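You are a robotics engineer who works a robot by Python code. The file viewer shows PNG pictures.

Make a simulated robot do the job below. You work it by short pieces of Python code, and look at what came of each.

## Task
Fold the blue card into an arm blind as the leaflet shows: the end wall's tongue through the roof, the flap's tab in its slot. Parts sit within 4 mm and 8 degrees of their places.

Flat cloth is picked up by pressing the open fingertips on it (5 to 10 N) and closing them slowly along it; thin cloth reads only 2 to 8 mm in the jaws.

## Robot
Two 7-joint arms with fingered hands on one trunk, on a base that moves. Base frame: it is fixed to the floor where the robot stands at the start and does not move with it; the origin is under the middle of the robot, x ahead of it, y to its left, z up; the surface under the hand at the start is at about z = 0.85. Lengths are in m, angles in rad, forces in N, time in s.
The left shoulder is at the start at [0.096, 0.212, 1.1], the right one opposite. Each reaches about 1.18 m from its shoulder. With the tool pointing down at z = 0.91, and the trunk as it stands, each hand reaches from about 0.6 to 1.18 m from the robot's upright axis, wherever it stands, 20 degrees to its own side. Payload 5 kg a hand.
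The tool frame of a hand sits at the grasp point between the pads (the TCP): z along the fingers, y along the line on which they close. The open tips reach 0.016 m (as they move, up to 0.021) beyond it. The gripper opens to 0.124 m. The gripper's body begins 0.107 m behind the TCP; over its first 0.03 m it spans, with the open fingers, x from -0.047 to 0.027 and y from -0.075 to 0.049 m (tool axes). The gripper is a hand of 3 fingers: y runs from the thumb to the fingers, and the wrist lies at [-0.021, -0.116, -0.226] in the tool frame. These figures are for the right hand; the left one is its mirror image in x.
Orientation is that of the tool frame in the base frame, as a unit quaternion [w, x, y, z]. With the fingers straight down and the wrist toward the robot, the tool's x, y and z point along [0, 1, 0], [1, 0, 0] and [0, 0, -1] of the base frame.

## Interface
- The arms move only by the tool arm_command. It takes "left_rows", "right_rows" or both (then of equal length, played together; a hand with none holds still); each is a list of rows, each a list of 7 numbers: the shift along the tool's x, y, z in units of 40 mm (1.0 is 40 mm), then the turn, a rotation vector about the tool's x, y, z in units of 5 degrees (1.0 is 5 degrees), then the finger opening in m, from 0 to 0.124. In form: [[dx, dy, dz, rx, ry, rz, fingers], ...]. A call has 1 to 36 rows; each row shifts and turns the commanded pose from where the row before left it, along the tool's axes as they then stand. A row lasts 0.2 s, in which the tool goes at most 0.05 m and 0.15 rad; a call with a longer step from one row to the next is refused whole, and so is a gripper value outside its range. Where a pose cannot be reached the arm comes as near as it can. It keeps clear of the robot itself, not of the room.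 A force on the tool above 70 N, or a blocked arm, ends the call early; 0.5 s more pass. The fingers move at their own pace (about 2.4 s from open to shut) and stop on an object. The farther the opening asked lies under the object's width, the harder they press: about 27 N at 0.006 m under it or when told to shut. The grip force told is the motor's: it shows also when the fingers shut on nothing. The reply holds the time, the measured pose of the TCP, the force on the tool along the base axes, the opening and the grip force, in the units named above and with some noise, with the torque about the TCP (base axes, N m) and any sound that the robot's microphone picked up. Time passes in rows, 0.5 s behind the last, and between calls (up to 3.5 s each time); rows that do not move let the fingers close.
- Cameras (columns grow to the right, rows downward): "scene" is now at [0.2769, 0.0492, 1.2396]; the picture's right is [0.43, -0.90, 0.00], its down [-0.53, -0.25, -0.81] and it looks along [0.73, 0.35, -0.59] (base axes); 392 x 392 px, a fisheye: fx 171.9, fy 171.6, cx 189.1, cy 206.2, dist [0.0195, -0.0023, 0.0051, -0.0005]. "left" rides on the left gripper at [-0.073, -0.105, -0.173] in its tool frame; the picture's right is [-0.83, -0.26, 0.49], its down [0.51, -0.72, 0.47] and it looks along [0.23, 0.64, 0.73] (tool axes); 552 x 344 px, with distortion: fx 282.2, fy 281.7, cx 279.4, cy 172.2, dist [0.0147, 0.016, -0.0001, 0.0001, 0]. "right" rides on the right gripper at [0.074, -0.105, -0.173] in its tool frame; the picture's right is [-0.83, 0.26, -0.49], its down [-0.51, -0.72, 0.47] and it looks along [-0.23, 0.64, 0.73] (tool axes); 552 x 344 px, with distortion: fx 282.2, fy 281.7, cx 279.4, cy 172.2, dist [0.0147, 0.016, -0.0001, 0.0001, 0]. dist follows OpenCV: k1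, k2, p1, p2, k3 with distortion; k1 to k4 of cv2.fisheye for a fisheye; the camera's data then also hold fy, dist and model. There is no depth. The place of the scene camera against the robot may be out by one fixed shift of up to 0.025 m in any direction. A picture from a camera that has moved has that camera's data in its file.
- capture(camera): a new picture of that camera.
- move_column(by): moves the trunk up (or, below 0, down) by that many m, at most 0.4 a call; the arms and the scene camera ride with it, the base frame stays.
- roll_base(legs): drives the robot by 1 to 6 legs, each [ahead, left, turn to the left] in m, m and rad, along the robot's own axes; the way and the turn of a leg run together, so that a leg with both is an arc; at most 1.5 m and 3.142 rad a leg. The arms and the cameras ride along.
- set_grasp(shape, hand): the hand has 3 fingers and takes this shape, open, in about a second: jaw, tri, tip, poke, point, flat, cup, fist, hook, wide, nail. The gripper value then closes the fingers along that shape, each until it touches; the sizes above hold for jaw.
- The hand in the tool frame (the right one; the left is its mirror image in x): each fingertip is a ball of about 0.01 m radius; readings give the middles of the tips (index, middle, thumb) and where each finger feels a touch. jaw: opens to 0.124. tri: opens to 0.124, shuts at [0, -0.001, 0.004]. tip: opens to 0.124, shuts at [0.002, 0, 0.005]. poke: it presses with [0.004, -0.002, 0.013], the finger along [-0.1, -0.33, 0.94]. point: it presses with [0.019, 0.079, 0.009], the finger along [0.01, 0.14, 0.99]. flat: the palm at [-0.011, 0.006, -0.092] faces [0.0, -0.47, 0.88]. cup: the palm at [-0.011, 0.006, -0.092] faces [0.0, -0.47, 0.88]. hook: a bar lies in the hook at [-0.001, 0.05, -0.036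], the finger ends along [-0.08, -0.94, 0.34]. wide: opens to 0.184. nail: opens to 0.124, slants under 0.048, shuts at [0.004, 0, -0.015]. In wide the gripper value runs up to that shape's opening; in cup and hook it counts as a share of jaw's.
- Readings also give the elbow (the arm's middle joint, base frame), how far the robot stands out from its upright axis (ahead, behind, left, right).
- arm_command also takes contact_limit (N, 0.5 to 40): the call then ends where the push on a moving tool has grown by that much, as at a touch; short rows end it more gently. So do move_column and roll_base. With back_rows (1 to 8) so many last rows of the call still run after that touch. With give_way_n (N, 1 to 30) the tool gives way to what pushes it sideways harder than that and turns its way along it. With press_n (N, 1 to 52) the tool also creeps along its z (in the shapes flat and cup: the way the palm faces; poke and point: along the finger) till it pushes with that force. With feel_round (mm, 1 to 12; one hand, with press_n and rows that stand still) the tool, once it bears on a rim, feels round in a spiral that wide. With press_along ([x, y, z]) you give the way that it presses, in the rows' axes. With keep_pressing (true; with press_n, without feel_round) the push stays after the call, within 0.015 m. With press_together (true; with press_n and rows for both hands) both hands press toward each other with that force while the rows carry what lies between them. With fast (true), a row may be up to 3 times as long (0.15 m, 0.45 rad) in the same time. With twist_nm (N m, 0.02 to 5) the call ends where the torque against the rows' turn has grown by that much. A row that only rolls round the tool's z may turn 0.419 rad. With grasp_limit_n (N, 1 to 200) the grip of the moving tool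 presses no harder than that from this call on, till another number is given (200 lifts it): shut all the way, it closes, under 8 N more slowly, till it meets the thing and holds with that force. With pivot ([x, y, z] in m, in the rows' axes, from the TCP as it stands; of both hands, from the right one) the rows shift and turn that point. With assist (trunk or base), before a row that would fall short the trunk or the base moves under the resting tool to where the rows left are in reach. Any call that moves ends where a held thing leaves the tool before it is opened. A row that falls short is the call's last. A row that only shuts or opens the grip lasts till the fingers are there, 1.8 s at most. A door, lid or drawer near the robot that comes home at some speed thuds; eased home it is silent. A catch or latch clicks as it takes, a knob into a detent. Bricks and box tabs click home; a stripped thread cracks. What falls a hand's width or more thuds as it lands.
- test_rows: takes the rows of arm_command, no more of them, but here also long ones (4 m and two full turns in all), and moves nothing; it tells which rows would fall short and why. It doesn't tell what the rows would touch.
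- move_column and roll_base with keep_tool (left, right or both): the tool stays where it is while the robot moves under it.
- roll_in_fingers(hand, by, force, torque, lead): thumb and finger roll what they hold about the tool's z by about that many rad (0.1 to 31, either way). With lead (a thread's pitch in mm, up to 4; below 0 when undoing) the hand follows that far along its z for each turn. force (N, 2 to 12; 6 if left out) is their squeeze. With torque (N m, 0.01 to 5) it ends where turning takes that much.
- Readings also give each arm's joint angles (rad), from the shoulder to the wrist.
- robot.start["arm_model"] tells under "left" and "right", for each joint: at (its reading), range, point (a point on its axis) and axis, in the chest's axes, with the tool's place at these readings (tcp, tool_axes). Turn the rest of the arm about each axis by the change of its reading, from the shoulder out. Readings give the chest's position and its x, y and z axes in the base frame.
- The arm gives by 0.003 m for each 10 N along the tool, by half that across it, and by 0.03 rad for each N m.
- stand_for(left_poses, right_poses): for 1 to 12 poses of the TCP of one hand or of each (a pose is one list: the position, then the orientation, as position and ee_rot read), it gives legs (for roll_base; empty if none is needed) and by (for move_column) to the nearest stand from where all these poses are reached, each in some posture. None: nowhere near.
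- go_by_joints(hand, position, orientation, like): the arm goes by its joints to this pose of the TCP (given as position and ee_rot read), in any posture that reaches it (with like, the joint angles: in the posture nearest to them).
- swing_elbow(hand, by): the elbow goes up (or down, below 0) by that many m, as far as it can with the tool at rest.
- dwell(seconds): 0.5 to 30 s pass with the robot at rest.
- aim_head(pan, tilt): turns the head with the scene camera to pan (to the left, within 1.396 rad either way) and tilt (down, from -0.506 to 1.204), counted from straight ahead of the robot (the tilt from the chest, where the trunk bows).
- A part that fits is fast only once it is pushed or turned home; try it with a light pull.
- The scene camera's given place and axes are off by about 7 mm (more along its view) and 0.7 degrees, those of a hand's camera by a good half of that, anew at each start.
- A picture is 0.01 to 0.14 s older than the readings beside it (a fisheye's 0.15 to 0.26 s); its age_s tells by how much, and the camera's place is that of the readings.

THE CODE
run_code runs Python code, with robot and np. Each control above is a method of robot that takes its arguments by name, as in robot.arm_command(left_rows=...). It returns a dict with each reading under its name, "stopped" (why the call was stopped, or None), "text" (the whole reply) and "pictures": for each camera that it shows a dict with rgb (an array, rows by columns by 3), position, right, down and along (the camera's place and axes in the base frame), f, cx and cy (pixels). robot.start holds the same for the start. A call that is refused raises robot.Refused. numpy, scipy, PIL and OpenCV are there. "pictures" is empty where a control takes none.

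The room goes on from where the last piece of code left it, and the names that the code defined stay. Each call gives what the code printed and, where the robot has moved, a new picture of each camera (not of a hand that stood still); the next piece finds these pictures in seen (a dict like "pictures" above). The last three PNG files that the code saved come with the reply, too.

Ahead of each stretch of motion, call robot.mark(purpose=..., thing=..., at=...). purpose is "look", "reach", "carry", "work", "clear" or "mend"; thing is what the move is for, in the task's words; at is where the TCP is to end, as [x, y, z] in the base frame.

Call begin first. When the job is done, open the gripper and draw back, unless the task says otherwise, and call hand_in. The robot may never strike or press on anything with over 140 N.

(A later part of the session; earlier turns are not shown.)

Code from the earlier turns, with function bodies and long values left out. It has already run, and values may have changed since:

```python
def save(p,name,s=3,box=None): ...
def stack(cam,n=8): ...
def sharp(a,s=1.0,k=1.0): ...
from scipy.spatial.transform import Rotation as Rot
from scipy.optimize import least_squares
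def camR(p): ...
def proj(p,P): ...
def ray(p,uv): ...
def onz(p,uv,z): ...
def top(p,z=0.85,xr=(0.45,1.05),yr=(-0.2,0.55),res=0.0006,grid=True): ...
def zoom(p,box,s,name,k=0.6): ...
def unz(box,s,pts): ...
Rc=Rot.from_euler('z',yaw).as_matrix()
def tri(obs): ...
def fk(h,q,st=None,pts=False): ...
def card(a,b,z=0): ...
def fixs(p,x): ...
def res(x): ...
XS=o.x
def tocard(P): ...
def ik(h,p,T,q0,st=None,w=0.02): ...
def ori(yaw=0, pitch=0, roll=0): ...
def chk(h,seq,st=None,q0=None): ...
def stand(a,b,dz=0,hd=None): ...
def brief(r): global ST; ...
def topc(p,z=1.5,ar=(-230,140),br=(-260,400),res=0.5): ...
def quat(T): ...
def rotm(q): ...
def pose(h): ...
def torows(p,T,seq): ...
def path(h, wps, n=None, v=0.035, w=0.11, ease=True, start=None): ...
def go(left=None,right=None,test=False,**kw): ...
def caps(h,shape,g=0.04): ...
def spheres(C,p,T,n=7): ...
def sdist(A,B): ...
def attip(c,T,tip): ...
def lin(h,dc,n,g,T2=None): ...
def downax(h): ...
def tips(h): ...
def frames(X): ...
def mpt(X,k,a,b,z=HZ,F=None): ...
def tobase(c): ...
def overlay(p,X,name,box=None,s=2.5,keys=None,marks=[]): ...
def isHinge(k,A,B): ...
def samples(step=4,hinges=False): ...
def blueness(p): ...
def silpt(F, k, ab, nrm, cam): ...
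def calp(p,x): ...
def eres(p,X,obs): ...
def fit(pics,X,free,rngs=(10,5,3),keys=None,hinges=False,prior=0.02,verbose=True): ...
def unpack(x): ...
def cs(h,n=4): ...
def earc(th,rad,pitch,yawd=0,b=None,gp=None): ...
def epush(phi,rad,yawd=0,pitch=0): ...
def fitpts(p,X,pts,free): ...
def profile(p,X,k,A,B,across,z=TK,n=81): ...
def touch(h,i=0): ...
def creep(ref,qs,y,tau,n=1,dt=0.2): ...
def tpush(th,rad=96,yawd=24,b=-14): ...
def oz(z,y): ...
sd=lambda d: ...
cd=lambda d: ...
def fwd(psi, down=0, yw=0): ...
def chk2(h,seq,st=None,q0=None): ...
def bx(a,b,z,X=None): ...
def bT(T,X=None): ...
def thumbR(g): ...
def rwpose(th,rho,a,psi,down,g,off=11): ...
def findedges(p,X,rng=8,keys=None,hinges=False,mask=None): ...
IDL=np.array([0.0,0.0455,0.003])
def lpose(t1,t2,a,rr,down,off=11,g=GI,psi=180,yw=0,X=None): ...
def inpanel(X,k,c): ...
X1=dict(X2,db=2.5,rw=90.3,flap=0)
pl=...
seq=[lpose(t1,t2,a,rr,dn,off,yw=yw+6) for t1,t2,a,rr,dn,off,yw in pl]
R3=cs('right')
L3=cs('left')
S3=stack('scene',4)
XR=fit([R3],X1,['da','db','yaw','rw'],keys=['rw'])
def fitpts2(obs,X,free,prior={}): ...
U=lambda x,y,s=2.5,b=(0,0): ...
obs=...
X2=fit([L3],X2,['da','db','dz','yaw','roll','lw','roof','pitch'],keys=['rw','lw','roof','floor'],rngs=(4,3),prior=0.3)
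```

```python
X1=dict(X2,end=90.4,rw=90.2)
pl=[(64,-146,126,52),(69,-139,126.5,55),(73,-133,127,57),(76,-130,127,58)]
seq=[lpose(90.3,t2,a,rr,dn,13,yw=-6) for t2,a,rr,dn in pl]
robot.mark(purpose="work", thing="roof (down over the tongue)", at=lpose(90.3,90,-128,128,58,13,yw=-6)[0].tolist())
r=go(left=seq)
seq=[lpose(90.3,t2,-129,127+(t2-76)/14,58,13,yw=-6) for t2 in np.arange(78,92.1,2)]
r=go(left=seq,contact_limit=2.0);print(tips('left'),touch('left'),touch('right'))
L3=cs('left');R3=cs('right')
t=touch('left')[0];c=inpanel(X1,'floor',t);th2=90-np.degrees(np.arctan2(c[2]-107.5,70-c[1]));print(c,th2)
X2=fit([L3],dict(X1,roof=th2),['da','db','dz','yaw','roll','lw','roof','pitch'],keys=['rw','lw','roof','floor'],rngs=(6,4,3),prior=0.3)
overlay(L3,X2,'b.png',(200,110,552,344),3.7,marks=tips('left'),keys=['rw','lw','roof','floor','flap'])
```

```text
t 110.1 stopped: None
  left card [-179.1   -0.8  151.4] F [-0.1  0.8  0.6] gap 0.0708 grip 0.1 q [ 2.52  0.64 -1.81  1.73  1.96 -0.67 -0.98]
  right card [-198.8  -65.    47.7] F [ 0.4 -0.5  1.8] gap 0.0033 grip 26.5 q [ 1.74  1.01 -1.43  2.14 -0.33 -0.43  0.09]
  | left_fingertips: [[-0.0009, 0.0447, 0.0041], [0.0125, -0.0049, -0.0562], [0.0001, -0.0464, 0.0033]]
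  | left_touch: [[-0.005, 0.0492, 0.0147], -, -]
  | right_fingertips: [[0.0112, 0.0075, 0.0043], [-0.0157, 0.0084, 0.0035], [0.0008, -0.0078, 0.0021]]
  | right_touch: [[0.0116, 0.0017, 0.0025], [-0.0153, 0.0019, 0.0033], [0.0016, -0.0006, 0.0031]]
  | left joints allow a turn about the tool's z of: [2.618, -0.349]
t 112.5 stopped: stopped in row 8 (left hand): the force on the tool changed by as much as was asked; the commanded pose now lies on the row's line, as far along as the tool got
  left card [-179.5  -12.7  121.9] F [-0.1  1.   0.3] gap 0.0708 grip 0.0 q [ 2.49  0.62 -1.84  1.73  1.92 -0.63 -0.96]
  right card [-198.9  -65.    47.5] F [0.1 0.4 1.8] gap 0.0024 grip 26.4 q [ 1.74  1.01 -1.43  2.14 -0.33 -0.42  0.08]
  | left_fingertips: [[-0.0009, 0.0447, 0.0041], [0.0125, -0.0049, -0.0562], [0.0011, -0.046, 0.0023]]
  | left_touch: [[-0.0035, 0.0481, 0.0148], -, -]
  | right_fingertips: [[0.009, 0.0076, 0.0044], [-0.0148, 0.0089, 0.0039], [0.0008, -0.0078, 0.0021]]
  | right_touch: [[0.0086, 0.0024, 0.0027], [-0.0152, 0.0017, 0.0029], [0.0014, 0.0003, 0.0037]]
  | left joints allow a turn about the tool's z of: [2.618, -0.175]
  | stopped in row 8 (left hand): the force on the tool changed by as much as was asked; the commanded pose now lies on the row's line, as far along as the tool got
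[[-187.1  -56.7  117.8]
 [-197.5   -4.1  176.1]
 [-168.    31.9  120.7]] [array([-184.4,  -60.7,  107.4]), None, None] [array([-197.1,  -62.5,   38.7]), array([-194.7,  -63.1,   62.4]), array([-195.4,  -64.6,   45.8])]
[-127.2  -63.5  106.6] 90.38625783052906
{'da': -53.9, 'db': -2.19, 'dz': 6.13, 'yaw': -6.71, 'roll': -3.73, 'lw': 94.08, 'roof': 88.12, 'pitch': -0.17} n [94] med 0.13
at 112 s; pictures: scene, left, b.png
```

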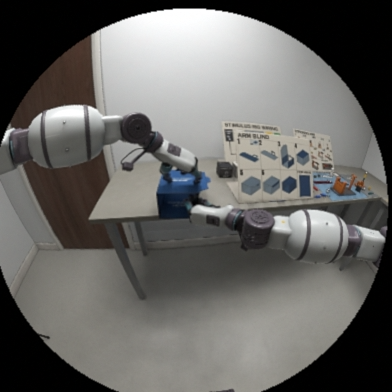

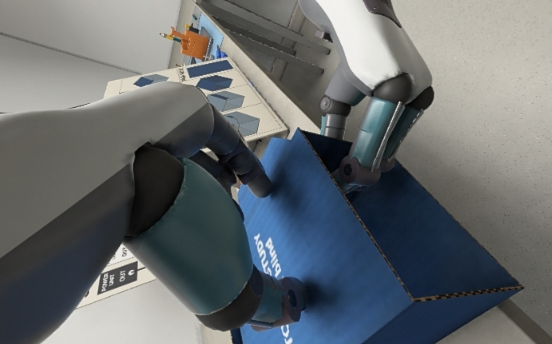

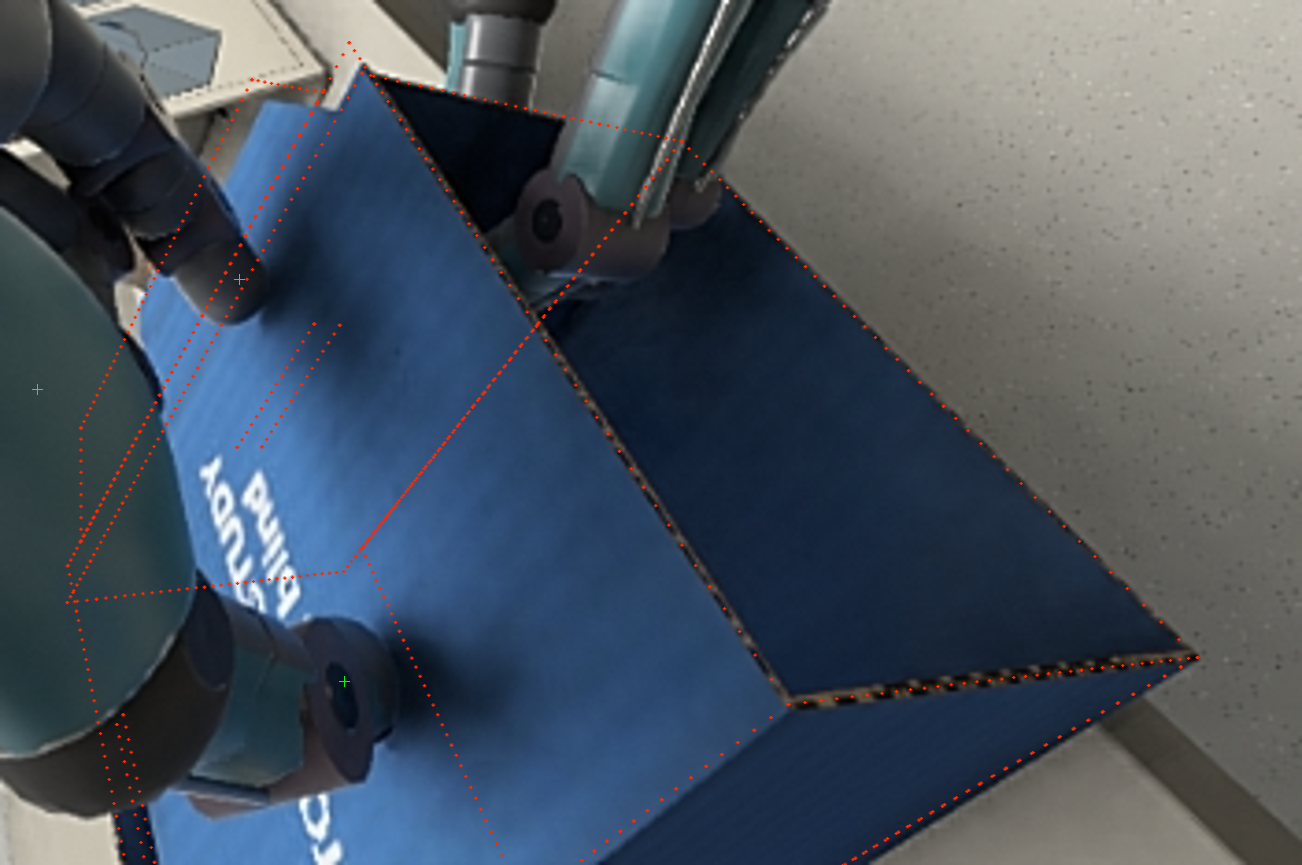

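```python
S3=stack('scene',8)
zoom(S3,(145,155,225,230),12,'a.png',1.0)
zoom(L3,(215,290,295,344),12,'b.png')
B=(200,110);U2=lambda x,y:U(x,y,3.7,B)
obs=[(L3,('roof',-182,175.5),U2(790,703)),(L3,('floor',-182,70),U2(1198,656)),(L3,('rw',-182,-172.5),U2(373,75)),(L3,('roof',-182,320),U2(363,67)),(L3,('flap',-169,320),U2(340,111)),(L3,('flap',-152,349.5),U2(267,101))]
X2=fitpts2(obs,dict(X1,roof=90,lw=90.3,rw=90.3),['da','db','dz','yaw','roll','lw','roof','rw','flap'],dict(yaw=1,dz=2,roll=1,rw=0.5,lw=0.5,roof=1))
XR=fit([R3],X2,['da','db','yaw','rw'],keys=['rw'])
overlay(R3,dict(XR,flap=X2['flap']),'c.png',(180,150,420,344),4.5,keys=['rw','flap','tab'])
```

```text
{'da': -52.12, 'db': -0.09, 'dz': 1.35, 'yaw': -5.13, 'roll': -0.21, 'lw': 90.47, 'roof': 90.6, 'rw': 89.73, 'flap': -2.38} [-0.3  0.2  0.2 -0.4  0.2  0.3  0.4 -0.8 -0.4  0.5 -0.   0.2  0.1  0.
 -0.3 -0.6  0.2  0.3]
{'da': -53.62, 'db': 3.09, 'yaw': -4.96, 'rw': 90.12} n [27] med 0.04
at 112 s; pictures: a.png, b.png, c.png
```

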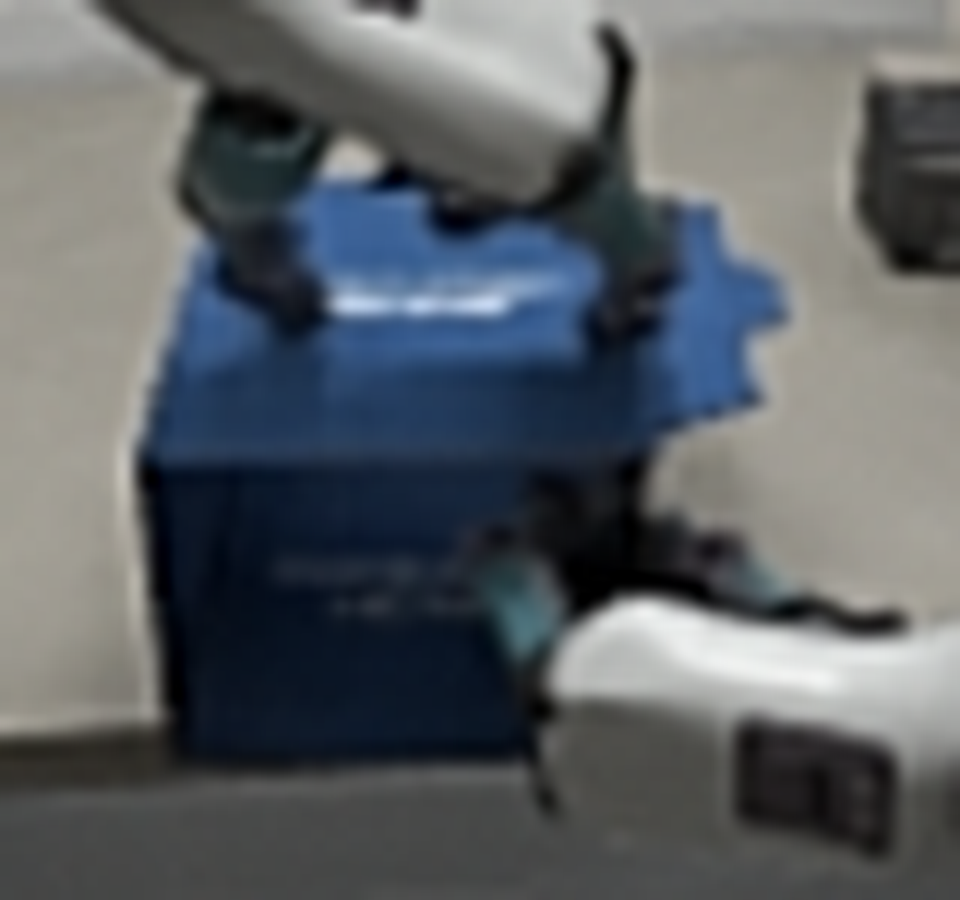

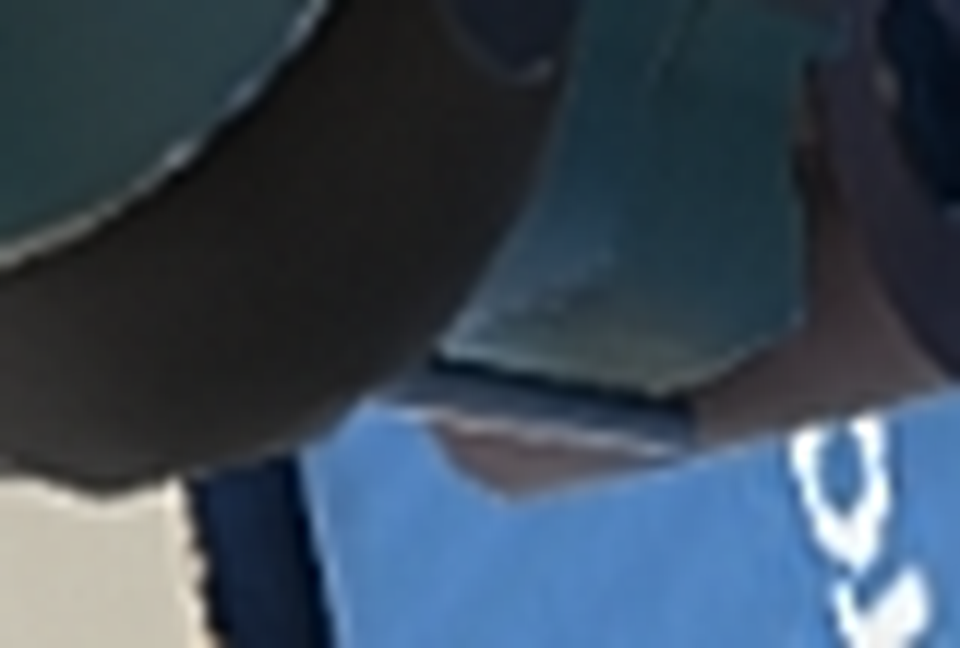

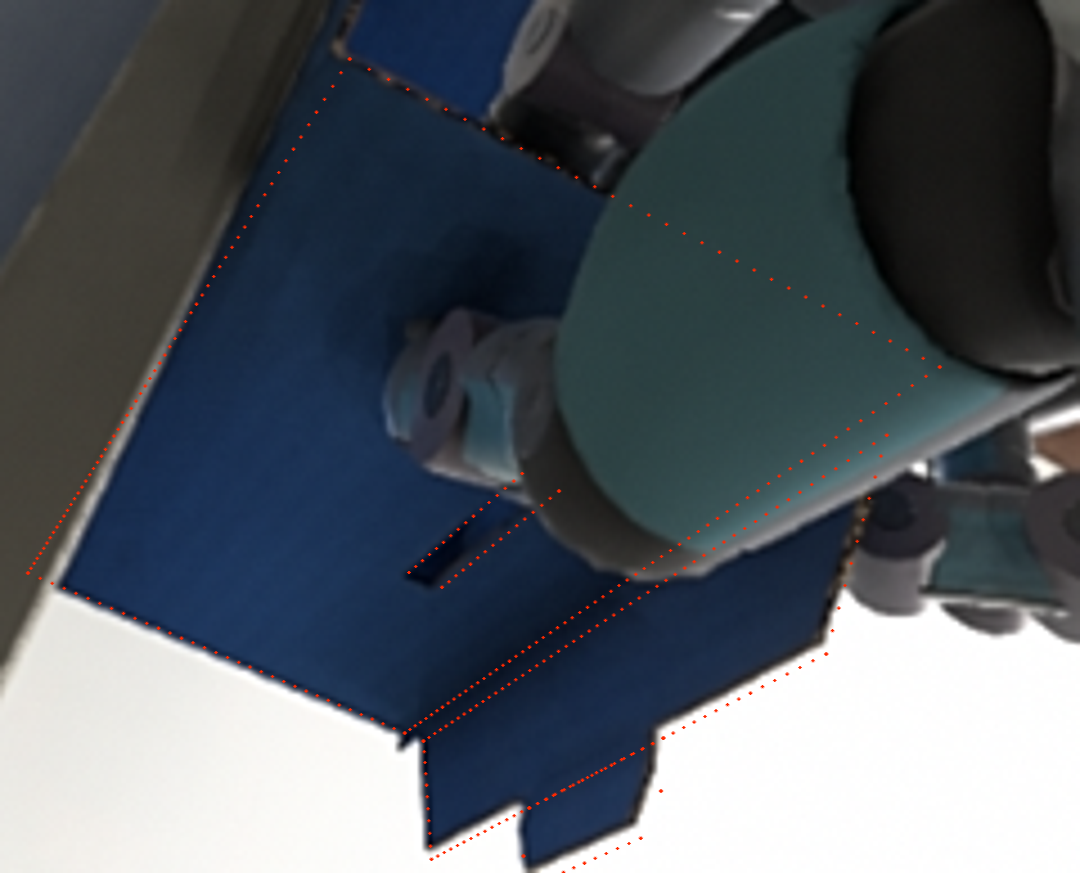

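```python
UR=lambda x,y:U(x,y,4.5,(180,150))
obs=[(R3,('rw',-182,-70),UR(339,56)),(R3,('rw',12,-172.5),UR(404,734)),(R3,('roof',12,320),UR(398,749)),(R3,('flap',-1,320),UR(424,740)),(R3,('flap',-18,349.5),UR(428,848)),(R3,('tab',-61.5,349.5),UR(521,802)),(R3,('tab',-67,364),UR(528,870)),(R3,('tab',-103,364),UR(635,822)),(R3,('tab',-108.5,349.5),UR(656,730)),(R3,('flap',-152,349.5),UR(824,640)),(R3,('rw',-60.5,-138.5,0),UR(404,577)),(R3,('rw',-60.5,-146.5,0),UR(432,588))]
XR=fitpts2(obs,dict(X2,flap=0,roll=0),['da','db','dz','yaw','roll','pitch','lw','roof','flap','tab'],dict(dz=1.5,roll=0.7,pitch=0.5,lw=1,roof=0.7,flap=2,tab=3))
XR=fit([R3],XR,['da','db','yaw','lw','roof'],keys=['rw','flap','tab'],rngs=(3,2),prior=0.3)
overlay(R3,XR,'c.png',(180,150,420,344),4.5,keys=['rw','flap','tab'],marks=tips('left'))
for k,ab in [('flap',(-85,320)),('tab',(-85,349.5)),('tab',(-85,364)),('rw',(-85,-172.5)),('rw',(-85,-146.5)),('rw',(-85,-138.5))]:
    print(k,ab,np.round(mpt(XR,k,*ab),1),np.round(mpt(X2,k,*ab),1))
print([inpanel(XR,'rw',c) for c in touch('right')],inpanel(XR,'roof',touch('left')[0]))
```

```text
{'da': -53.33, 'db': 2.77, 'dz': -0.31, 'yaw': -5.11, 'roll': -0.62, 'pitch': 0.1, 'lw': 89.96, 'roof': 90.79, 'flap': -0.23, 'tab': 0.6} [ 0.4 -0.2 -0.9 -0.2  0.6  0.4 -0.2 -1.   0.1  0.7  1.  -0.8 -0.1  0.8
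 -0.4  0.7  0.5 -0.8 -1.   0.1 -0.4 -0.3  0.8  0.6 -0.6 -0.4  0.  -0.3
  0.1 -0.1  0.1]
{'da': -53.37, 'db': 3.16, 'yaw': -5.0, 'lw': 89.79, 'roof': 91.01} n [46] med 0.07
flap (-85, 320) [-145.   -70.   104.9] [-144.   -75.2  105.4]
tab (-85, 349.5) [-147.6  -99.4  105. ] [-146.6 -104.6  106.2]
tab (-85, 364) [-148.9 -113.8  104.8] [-147.9 -119.   106.6]
rw (-85, -172.5) [-144.7  -66.4  103.9] [-143.6  -70.4  105.1]
rw (-85, -146.5) [-144.7  -66.5   77.9] [-143.5  -70.3   79.1]
rw (-85, -138.5) [-144.6  -66.6   69.9] [-143.5  -70.3   71.1]
[array([-137.7, -107.4,    0.7]), array([-1.352e+02, -1.311e+02,  1.000e-01]), array([-135.8, -114.5,   -1.3])] [-125.   314.2   -1.5]
at 112 s; pictures: c.png
```

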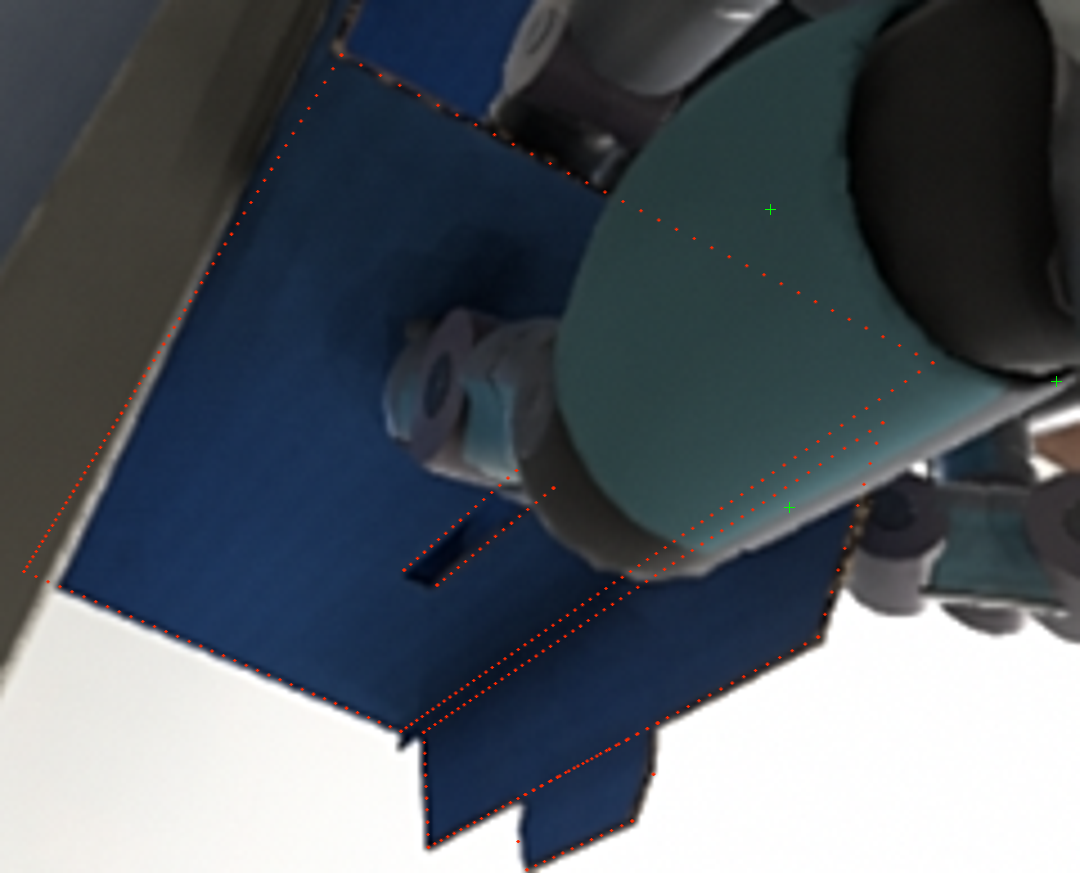

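```python
X1=dict(XR)
def lori(pitch,roll=28): return bT(ori(-90,pitch,roll))
def lat(a,b,z,T,tip): return bx(a,b,z)-T@np.array(tip)
T=lori(0);p0=lat(-100,-62,122.5,T,[0,0.0385,0.001])
sl=path('left',[(p0,T,0.056)],n=4)
sl=[(a,b,g) for (a,b,_),g in zip(sl,(0.066,0.061,0.056,0.056))]
robot.mark(purpose="reach", thing="flap's tab", at=p0.tolist())
r=go(left=sl)
def rel(c): return None if c is None else inpanel(X1,'floor',c)
def show():
    print('L tips',[rel(c) for c in tips('left')],'touch',[rel(c) for c in (touch('left') or [])])
show()
R3=cs('right');L3=cs('left')
XR=fit([R3],dict(X1,roof=88),['da','db','yaw','lw','roof'],keys=['rw','flap','tab'],rngs=(8,4,2),prior=0.3)
overlay(R3,XR,'c.png',(180,150,420,344),4.5,keys=['rw','flap','tab'],marks=tips('left'))
overlay(L3,XR,'b.png',(200,110,552,344),3.7,marks=tips('left'),keys=['rw','lw','roof','floor','flap','tab'])
```

```text
t 113.6 stopped: stopped in row 4 (left hand): the held thing left the tool; the commanded pose is now the measured one
  left card [-168.   -12.4  123.3] F [ 0.3 -0.2  0.6] gap 0.0691 grip 27.1 q [ 2.5   0.6  -1.84  1.7   1.91 -0.65 -0.89]
  right card [-199.   -64.6   47.7] F [-0.3 -0.2  1.7] gap 0.0024 grip 27.2 q [ 1.74  1.01 -1.43  2.14 -0.33 -0.42  0.08]
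  | left_fingertips: [[-0.0036, 0.0138, -0.0017], [0.0136, -0.0051, -0.0675], [-0.0024, -0.0145, -0.0023]]
  | left_touch: [-, -, [-0.0087, -0.0159, 0.011]]
  | right_fingertips: [[0.009, 0.0076, 0.0044], [-0.0148, 0.0089, 0.0039], [0.0008, -0.0078, 0.0021]]
  | right_touch: [[0.0093, 0.0026, 0.004], [-0.0145, 0.0013, 0.0032], [0.0013, -0.0009, 0.0024]]
  | left joints allow a turn about the tool's z of: [2.618, -0.175]
  | stopped in row 4 (left hand): the held thing left the tool; the commanded pose is now the measured one
L tips [array([-117.7,  -32.4,  123. ]), array([-134.8,  -13. ,  188.7]), array([-115.2,   -4.3,  124.3])] touch [None, None, array([-113.9,   -2.8,  109.7])]
{'da': -53.65, 'db': 3.48, 'yaw': -5.0, 'lw': 89.37, 'roof': 89.25} n [45] med 0.07
at 115 s; pictures: scene, left, c.png, b.png
```

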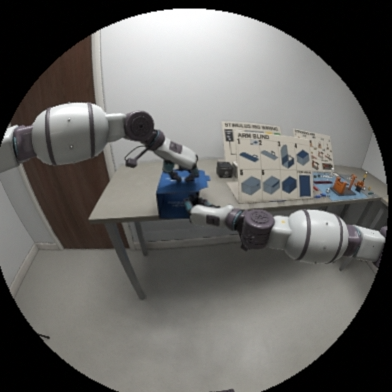

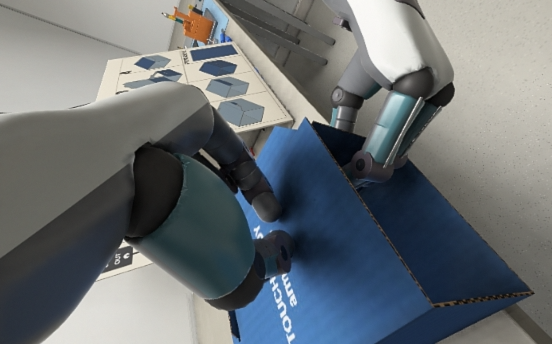

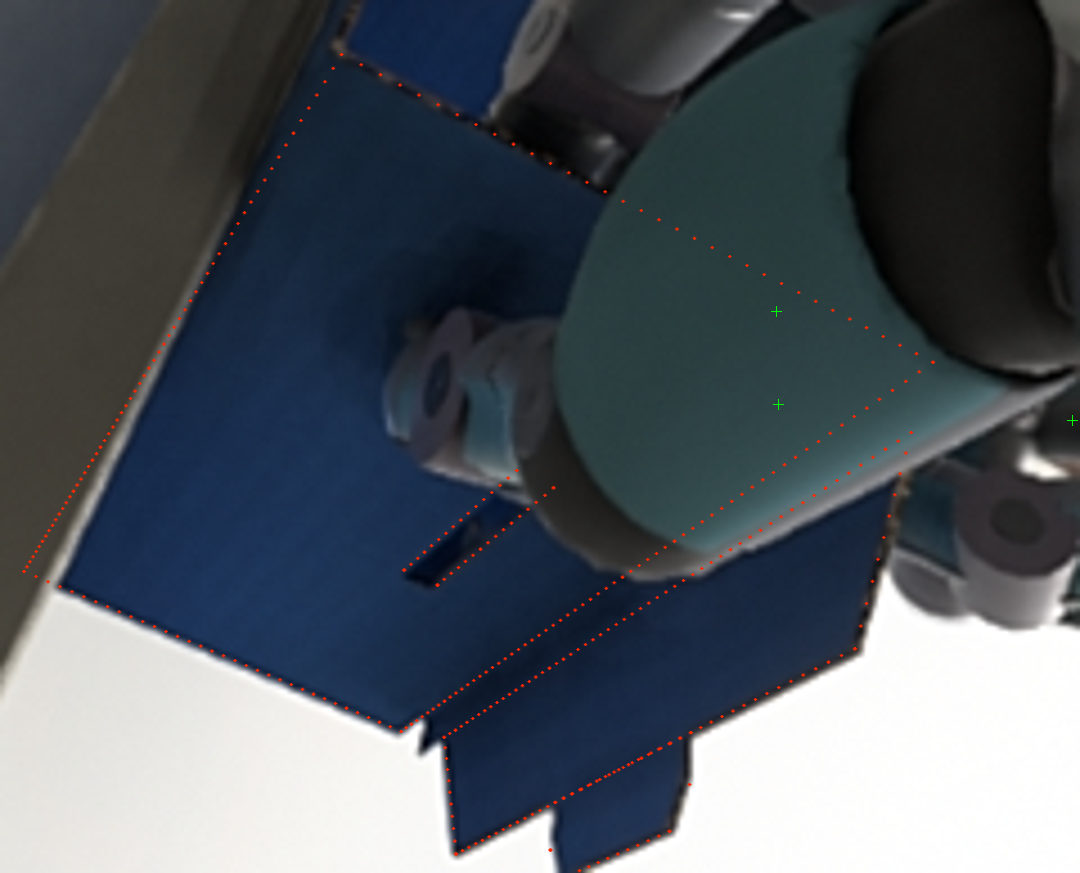

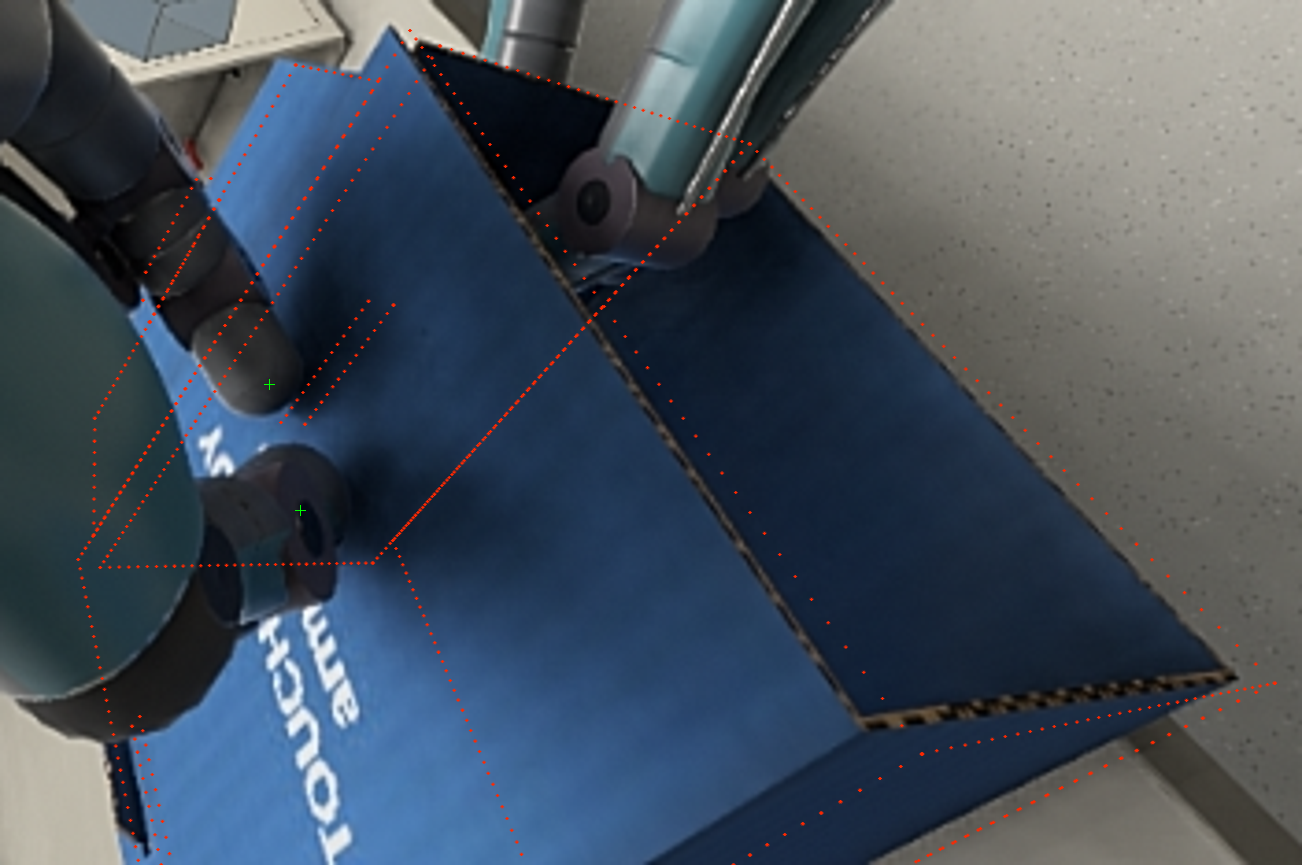

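```python
r=robot.dwell(seconds=0.5);brief(r);show()
R3=cs('right');L3=cs('left')
XR=fit([R3],XR,['da','db','yaw','lw','roof'],keys=['rw','flap','tab'],rngs=(8,4,2),prior=0.3)
overlay(L3,XR,'b.png',(200,110,552,344),3.7,marks=tips('left'),keys=['flap','tab'])
```

```text
t 117.5 stopped: None
  left card [-169.2  -14.6  122. ] F [ 0.7 -1.1  0.4] gap 0.069 grip 26.6 q [ 2.5   0.6  -1.84  1.7   1.91 -0.65 -0.9 ]
  right card [-198.8  -65.    47.6] F [0.1 0.1 1.9] gap 0.0024 grip 27.2 q [ 1.74  1.01 -1.43  2.14 -0.33 -0.43  0.08]
  | left_mean force: [-0.07, 0.22, 0.51]
  | left_fingertips: [[-0.0036, 0.0138, -0.0017], [0.0134, -0.0024, -0.0704], [-0.0024, -0.0145, -0.0023]]
  | left_touch: [-, -, [-0.0084, -0.0158, 0.0117]]
  | right_mean force: [0.44, 0.78, 2.58]
  | right_fingertips: [[0.009, 0.0076, 0.0044], [-0.0148, 0.0089, 0.0039], [0.0008, -0.0078, 0.0021]]
  | right_touch: [[0.0087, 0.0013, 0.0038], [-0.0146, 0.0019, 0.0032], [0.001, -0.0002, 0.0029]]
L tips [array([-118.7,  -34.7,  121.7]), array([-137.5,  -17.8,  189.8]), array([-116.2,   -6.5,  123. ])] touch [None, None, array([-114.3,   -5.3,  107.9])]
{'da': -53.84, 'db': 3.23, 'yaw': -4.83, 'lw': 89.24, 'roof': 89.47} n [45] med 0.06
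at 119 s; pictures: scene, b.png
```

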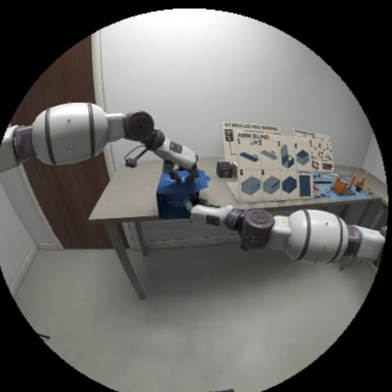

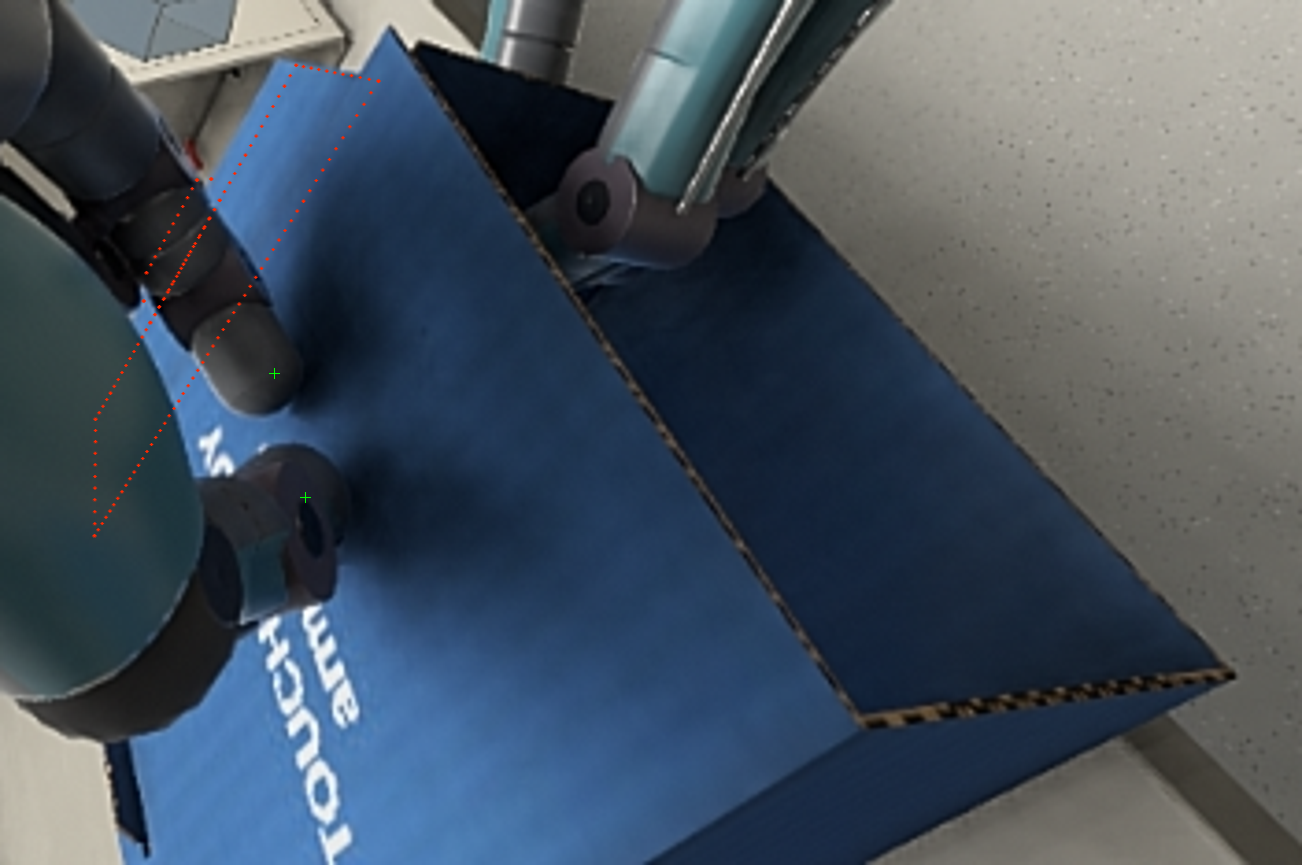

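```python
X1=dict(XR);GI=0.073
IDL=np.array([0.0,0.0465,0.0035]);THL=np.array([0.0005,-0.0475,0.003])
TB=ori(-90,1.0,28)
def lT(phi): return bT(Rc@Rot.from_euler('x',phi,degrees=True).as_matrix()@Rc.T@TB)
T=lT(0);p0=lat(-86,-110,122.5,T,IDL)
p,T_=pose('left')
sl=path('left',[(p+[0,0,0.002]+(p0-p)*0.1,T_,GI),(p0,T,GI)],n=8)
print([rel(tocard(s[0]+s[1]@IDL)) for s in sl],rel(tocard(p0+T@THL)))
robot.mark(purpose="reach", thing="flap's tab", at=p0.tolist())
r=go(left=sl);show()
R3=cs('right');L3=cs('left')
XR=fit([R3],XR,['da','db','yaw','lw','roof'],keys=['rw','flap','tab'],rngs=(8,4,2),prior=0.3)
overlay(R3,XR,'c.png',(250,250,420,344),7,keys=['rw','flap','tab'],marks=tips('left'))
overlay(L3,XR,'b.png',(200,110,552,344),3.7,marks=tips('left'),keys=['flap','tab'])
```

```text
[array([-112.8,  -70.9,  120.8]), array([-109.9,  -75.3,  121.4]), array([-105.9,  -81. ,  121.8]), array([-101.1,  -87.9,  122.1]), array([-96.3, -95. , 122.3]), array([ -92. , -101.2,  122.5]), array([ -88.7, -106.1,  122.5]), array([ -86. , -110. ,  122.5])] [-85.  -16.  122.7]
t 121.1 stopped: None
  left card [-146.5  -56.6  124.5] F [-0.6 -0.1  1. ] gap 0.0715 grip 0.0 q [ 2.49  0.49 -1.84  1.59  1.91 -0.65 -0.82]
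  right card [-197.3  -64.    47.2] F [ 0.9 -0.3  0.8] gap 0.0024 grip 26.9 q [ 1.73  1.01 -1.43  2.14 -0.33 -0.42  0.09]
  | left_fingertips: [[-0.0004, 0.0466, 0.0055], [0.0134, -0.0051, -0.0573], [-0.0004, -0.0479, 0.0039]]
  | right_fingertips: [[0.009, 0.0076, 0.0044], [-0.0148, 0.0089, 0.0039], [0.0008, -0.0078, 0.0021]]
  | right_touch: [[0.0086, 0.0022, 0.0026], [-0.0144, 0.0005, 0.003], [0.0011, -0.0001, 0.0027]]
  | left joints allow a turn about the tool's z of: [2.618, -0.175]
L tips [array([ -85.6, -107.7,  119.4]), array([-102.2,  -55.6,  181.1]), array([-85.3, -13.3, 120.3])] touch []
{'da': -55.61, 'db': 2.25, 'yaw': -4.49, 'lw': 89.38, 'roof': 90.32} n [44] med 0.05
at 121 s; pictures: scene, left, c.png, b.png
```

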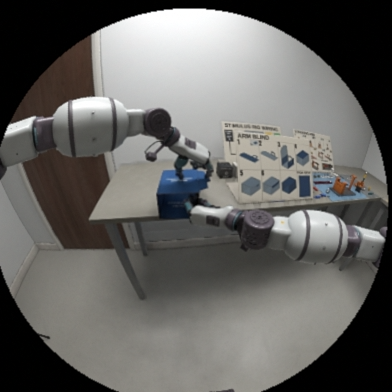

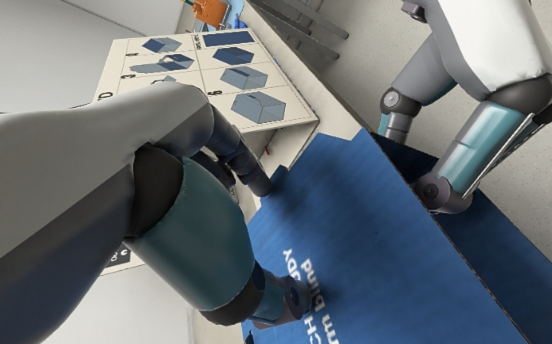

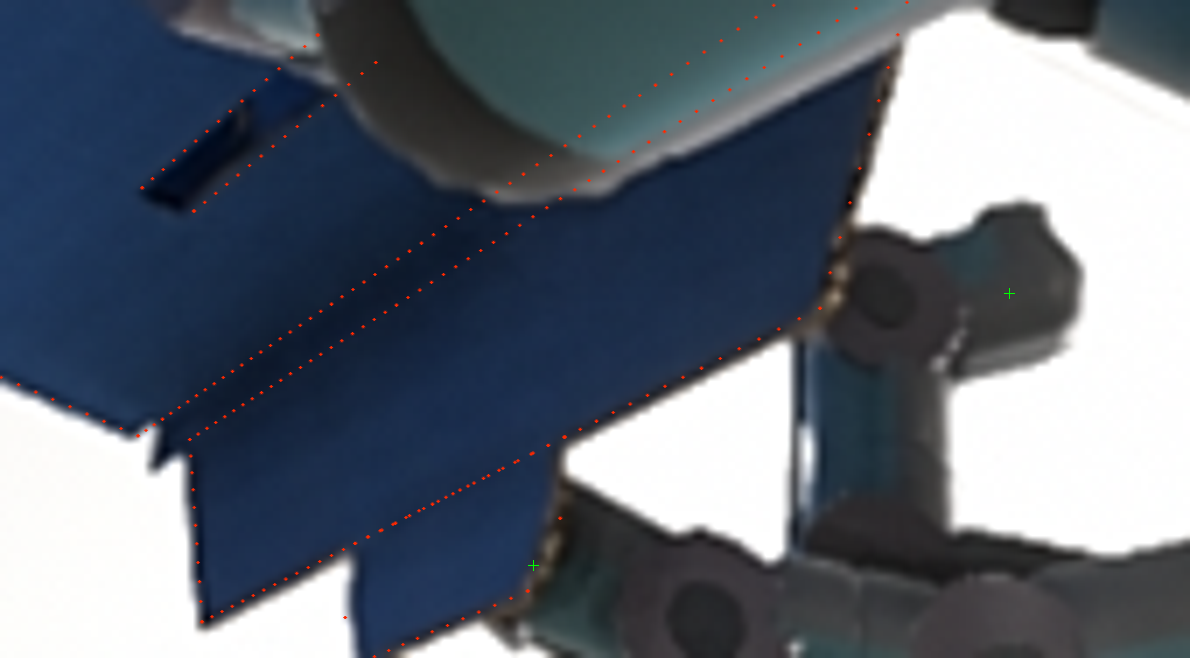

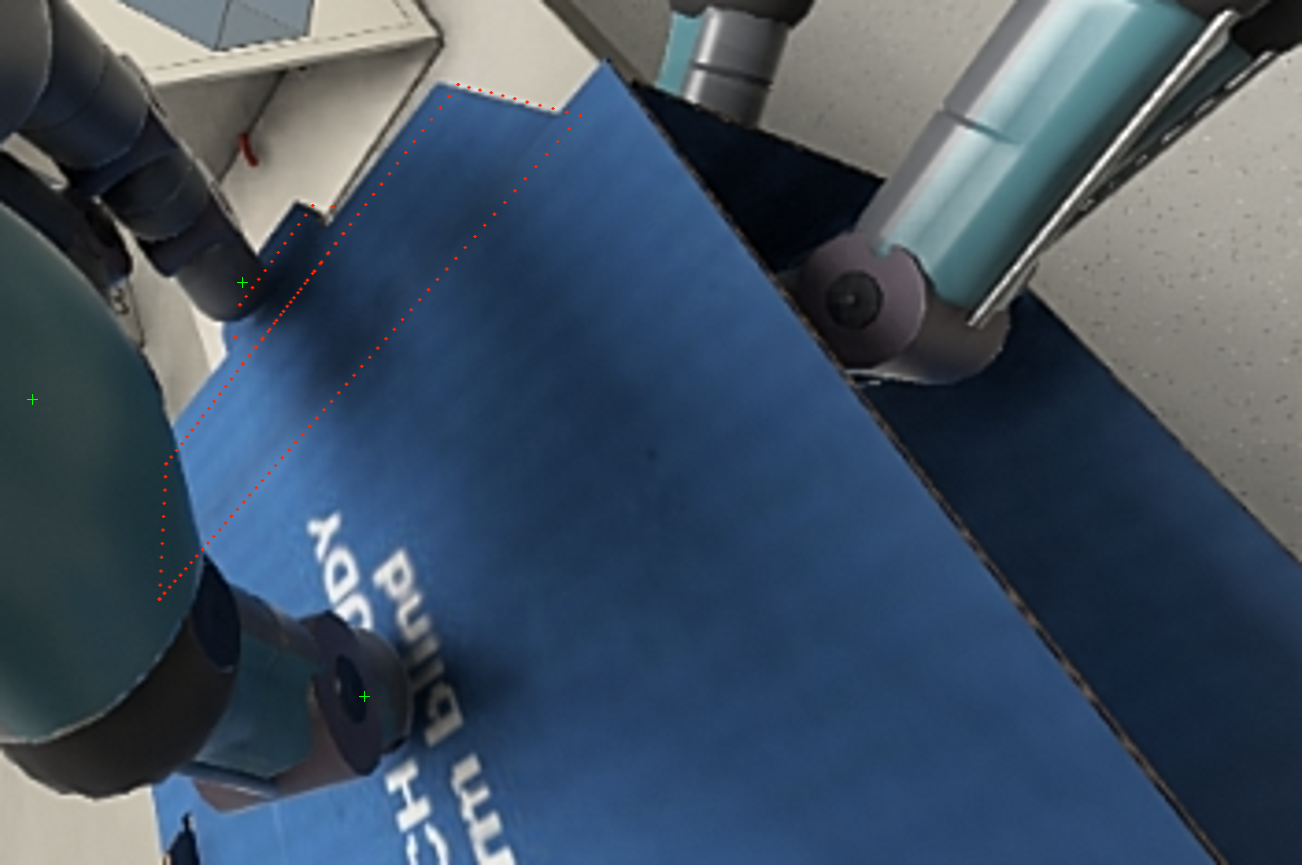

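```python
X1=dict(XR,roof=90.7)
IDL=np.array([-0.0003,0.0466,0.005]);THL=np.array([-0.0003,-0.0478,0.0037])
def tabpose(tf,tt,beta,zt=119.0,rr=14.5,a=-85,off=10,X=None):
    Y=dict(X or X1,flap=tf,tab=tt);c=mpt(Y,'tab',a,349.5+rr+off*sd(beta),1-off*cd(beta));cb=inpanel(Y,'floor',c)
    phi=np.degrees(np.arcsin(np.clip((zt-cb[2])/94.4,-1,1)));T=lT(phi)
    return (tobase(c)-T@IDL,T,GI),cb,phi
for a in [(0,0,12),(7,8,15),(13,18,18),(16,32,20),(15,47,20),(13,62,18),(10,80,15),(6,98,10),(2,112,5),(-3,125,0),(-5,133,0)]:
    s,cb,phi=tabpose(*a);print(a,cb,round(phi,1),rel(tocard(s[0]+s[1]@THL)))
s0=tabpose(0,0,14,off=13)[0]
seq=[s0]+[tabpose(*a)[0] for a in [(0,0,12),(7,8,15),(13,18,18),(16,32,20)]]
go(left=seq,test=True)
robot.mark(purpose="work", thing="flap's tab (fold down)", at=seq[-1][0].tolist())
r=go(left=[s0]+seq);show()
R3=cs('right',3);L3=cs('left',3)
XR=fit([R3],dict(XR,flap=16,tab=30),['da','db','yaw','roof','flap','tab'],keys=['rw','flap','tab'],rngs=(8,4,2),prior=0.1)
overlay(R3,XR,'c.png',(250,250,420,344),7,keys=['rw','flap','tab'],marks=tips('left'))
overlay(L3,XR,'b.png',(220,110,380,260),7,marks=tips('left'),keys=[])
```

```text
(0, 0, 12) [ -85.  -119.5  116. ] 1.8 [-84.8 -25.1 119.7]
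(7, 8, 15) [ -85.  -121.7  107.5] 7.0 [-84.8 -28.  119.7]
(13, 18, 18) [ -85.  -122.1   98.7] 12.4 [-84.8 -30.  119.7]
(16, 32, 20) [ -85.  -120.7   91.1] 17.2 [-84.8 -30.7 119.6]
(15, 47, 20) [ -85.  -118.5   87.2] 19.7 [-84.8 -29.9 119.6]
(13, 62, 18) [ -85.  -115.8   85.1] 21.0 [-84.7 -28.  119.6]
(10, 80, 15) [ -85. -112.   84.] 21.8 [-84.7 -24.6 119.7]
(6, 98, 10) [ -85.  -108.3   85. ] 21.1 [-84.7 -20.5 119.7]
(2, 112, 5) [ -85.  -105.7   87.1] 19.8 [-84.8 -17.1 119.7]
(-3, 125, 0) [ -85.  -103.6   90.2] 17.8 [-84.8 -13.9 119.7]
(-5, 133, 0) [ -85.  -101.7   91.2] 17.1 [-84.8 -11.7 119.7]
every row is in reach
left fingertips at the last pose, as now bent (base frame): [[0.572, -0.069, 0.943], [0.567, -0.033, 1.016], [0.603, 0.016, 0.971]]
t 123.4 stopped: None
  left card [-148.   -75.2  109.5] F [-0.7  1.3  0.7] gap 0.0715 grip 0.0 q [ 2.61  0.31 -1.96  1.53  1.82 -0.81 -0.7 ]
  right card [-197.4  -63.9   47.1] F [-0.2  0.4 -0.4] gap 0.003 grip 27.1 q [ 1.76  1.02 -1.44  2.15 -0.31 -0.43  0.08]
  | left_fingertips: [[-0.0004, 0.0466, 0.0055], [0.0134, -0.0051, -0.0573], [-0.0004, -0.0479, 0.0039]]
  | left_touch: [-, -, [-0.0048, -0.0478, 0.0145]]
  | right_fingertips: [[0.0087, 0.0086, 0.0037], [-0.0148, 0.0089, 0.0039], [0.0008, -0.0078, 0.0021]]
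  | right_touch: [[0.0087, 0.0014, 0.0035], [-0.0148, 0.0016, 0.0035], [0.0011, -0.0015, 0.0031]]
  | left joints allow a turn about the tool's z of: [2.443, -3.316]
L tips [array([ -83.9, -121.6,   90.4]), array([-101. ,  -90.4,  164.9]), array([-84.5, -31.7, 119.6])] touch [None, None, array([-83.4, -28.5, 108.6])]
{'da': -52.34, 'db': 4.65, 'yaw': -4.54, 'roof': 88.85, 'flap': 0.44, 'tab': 22.47} n [42] med 0.06
at 123 s; pictures: scene, left, c.png, b.png
```

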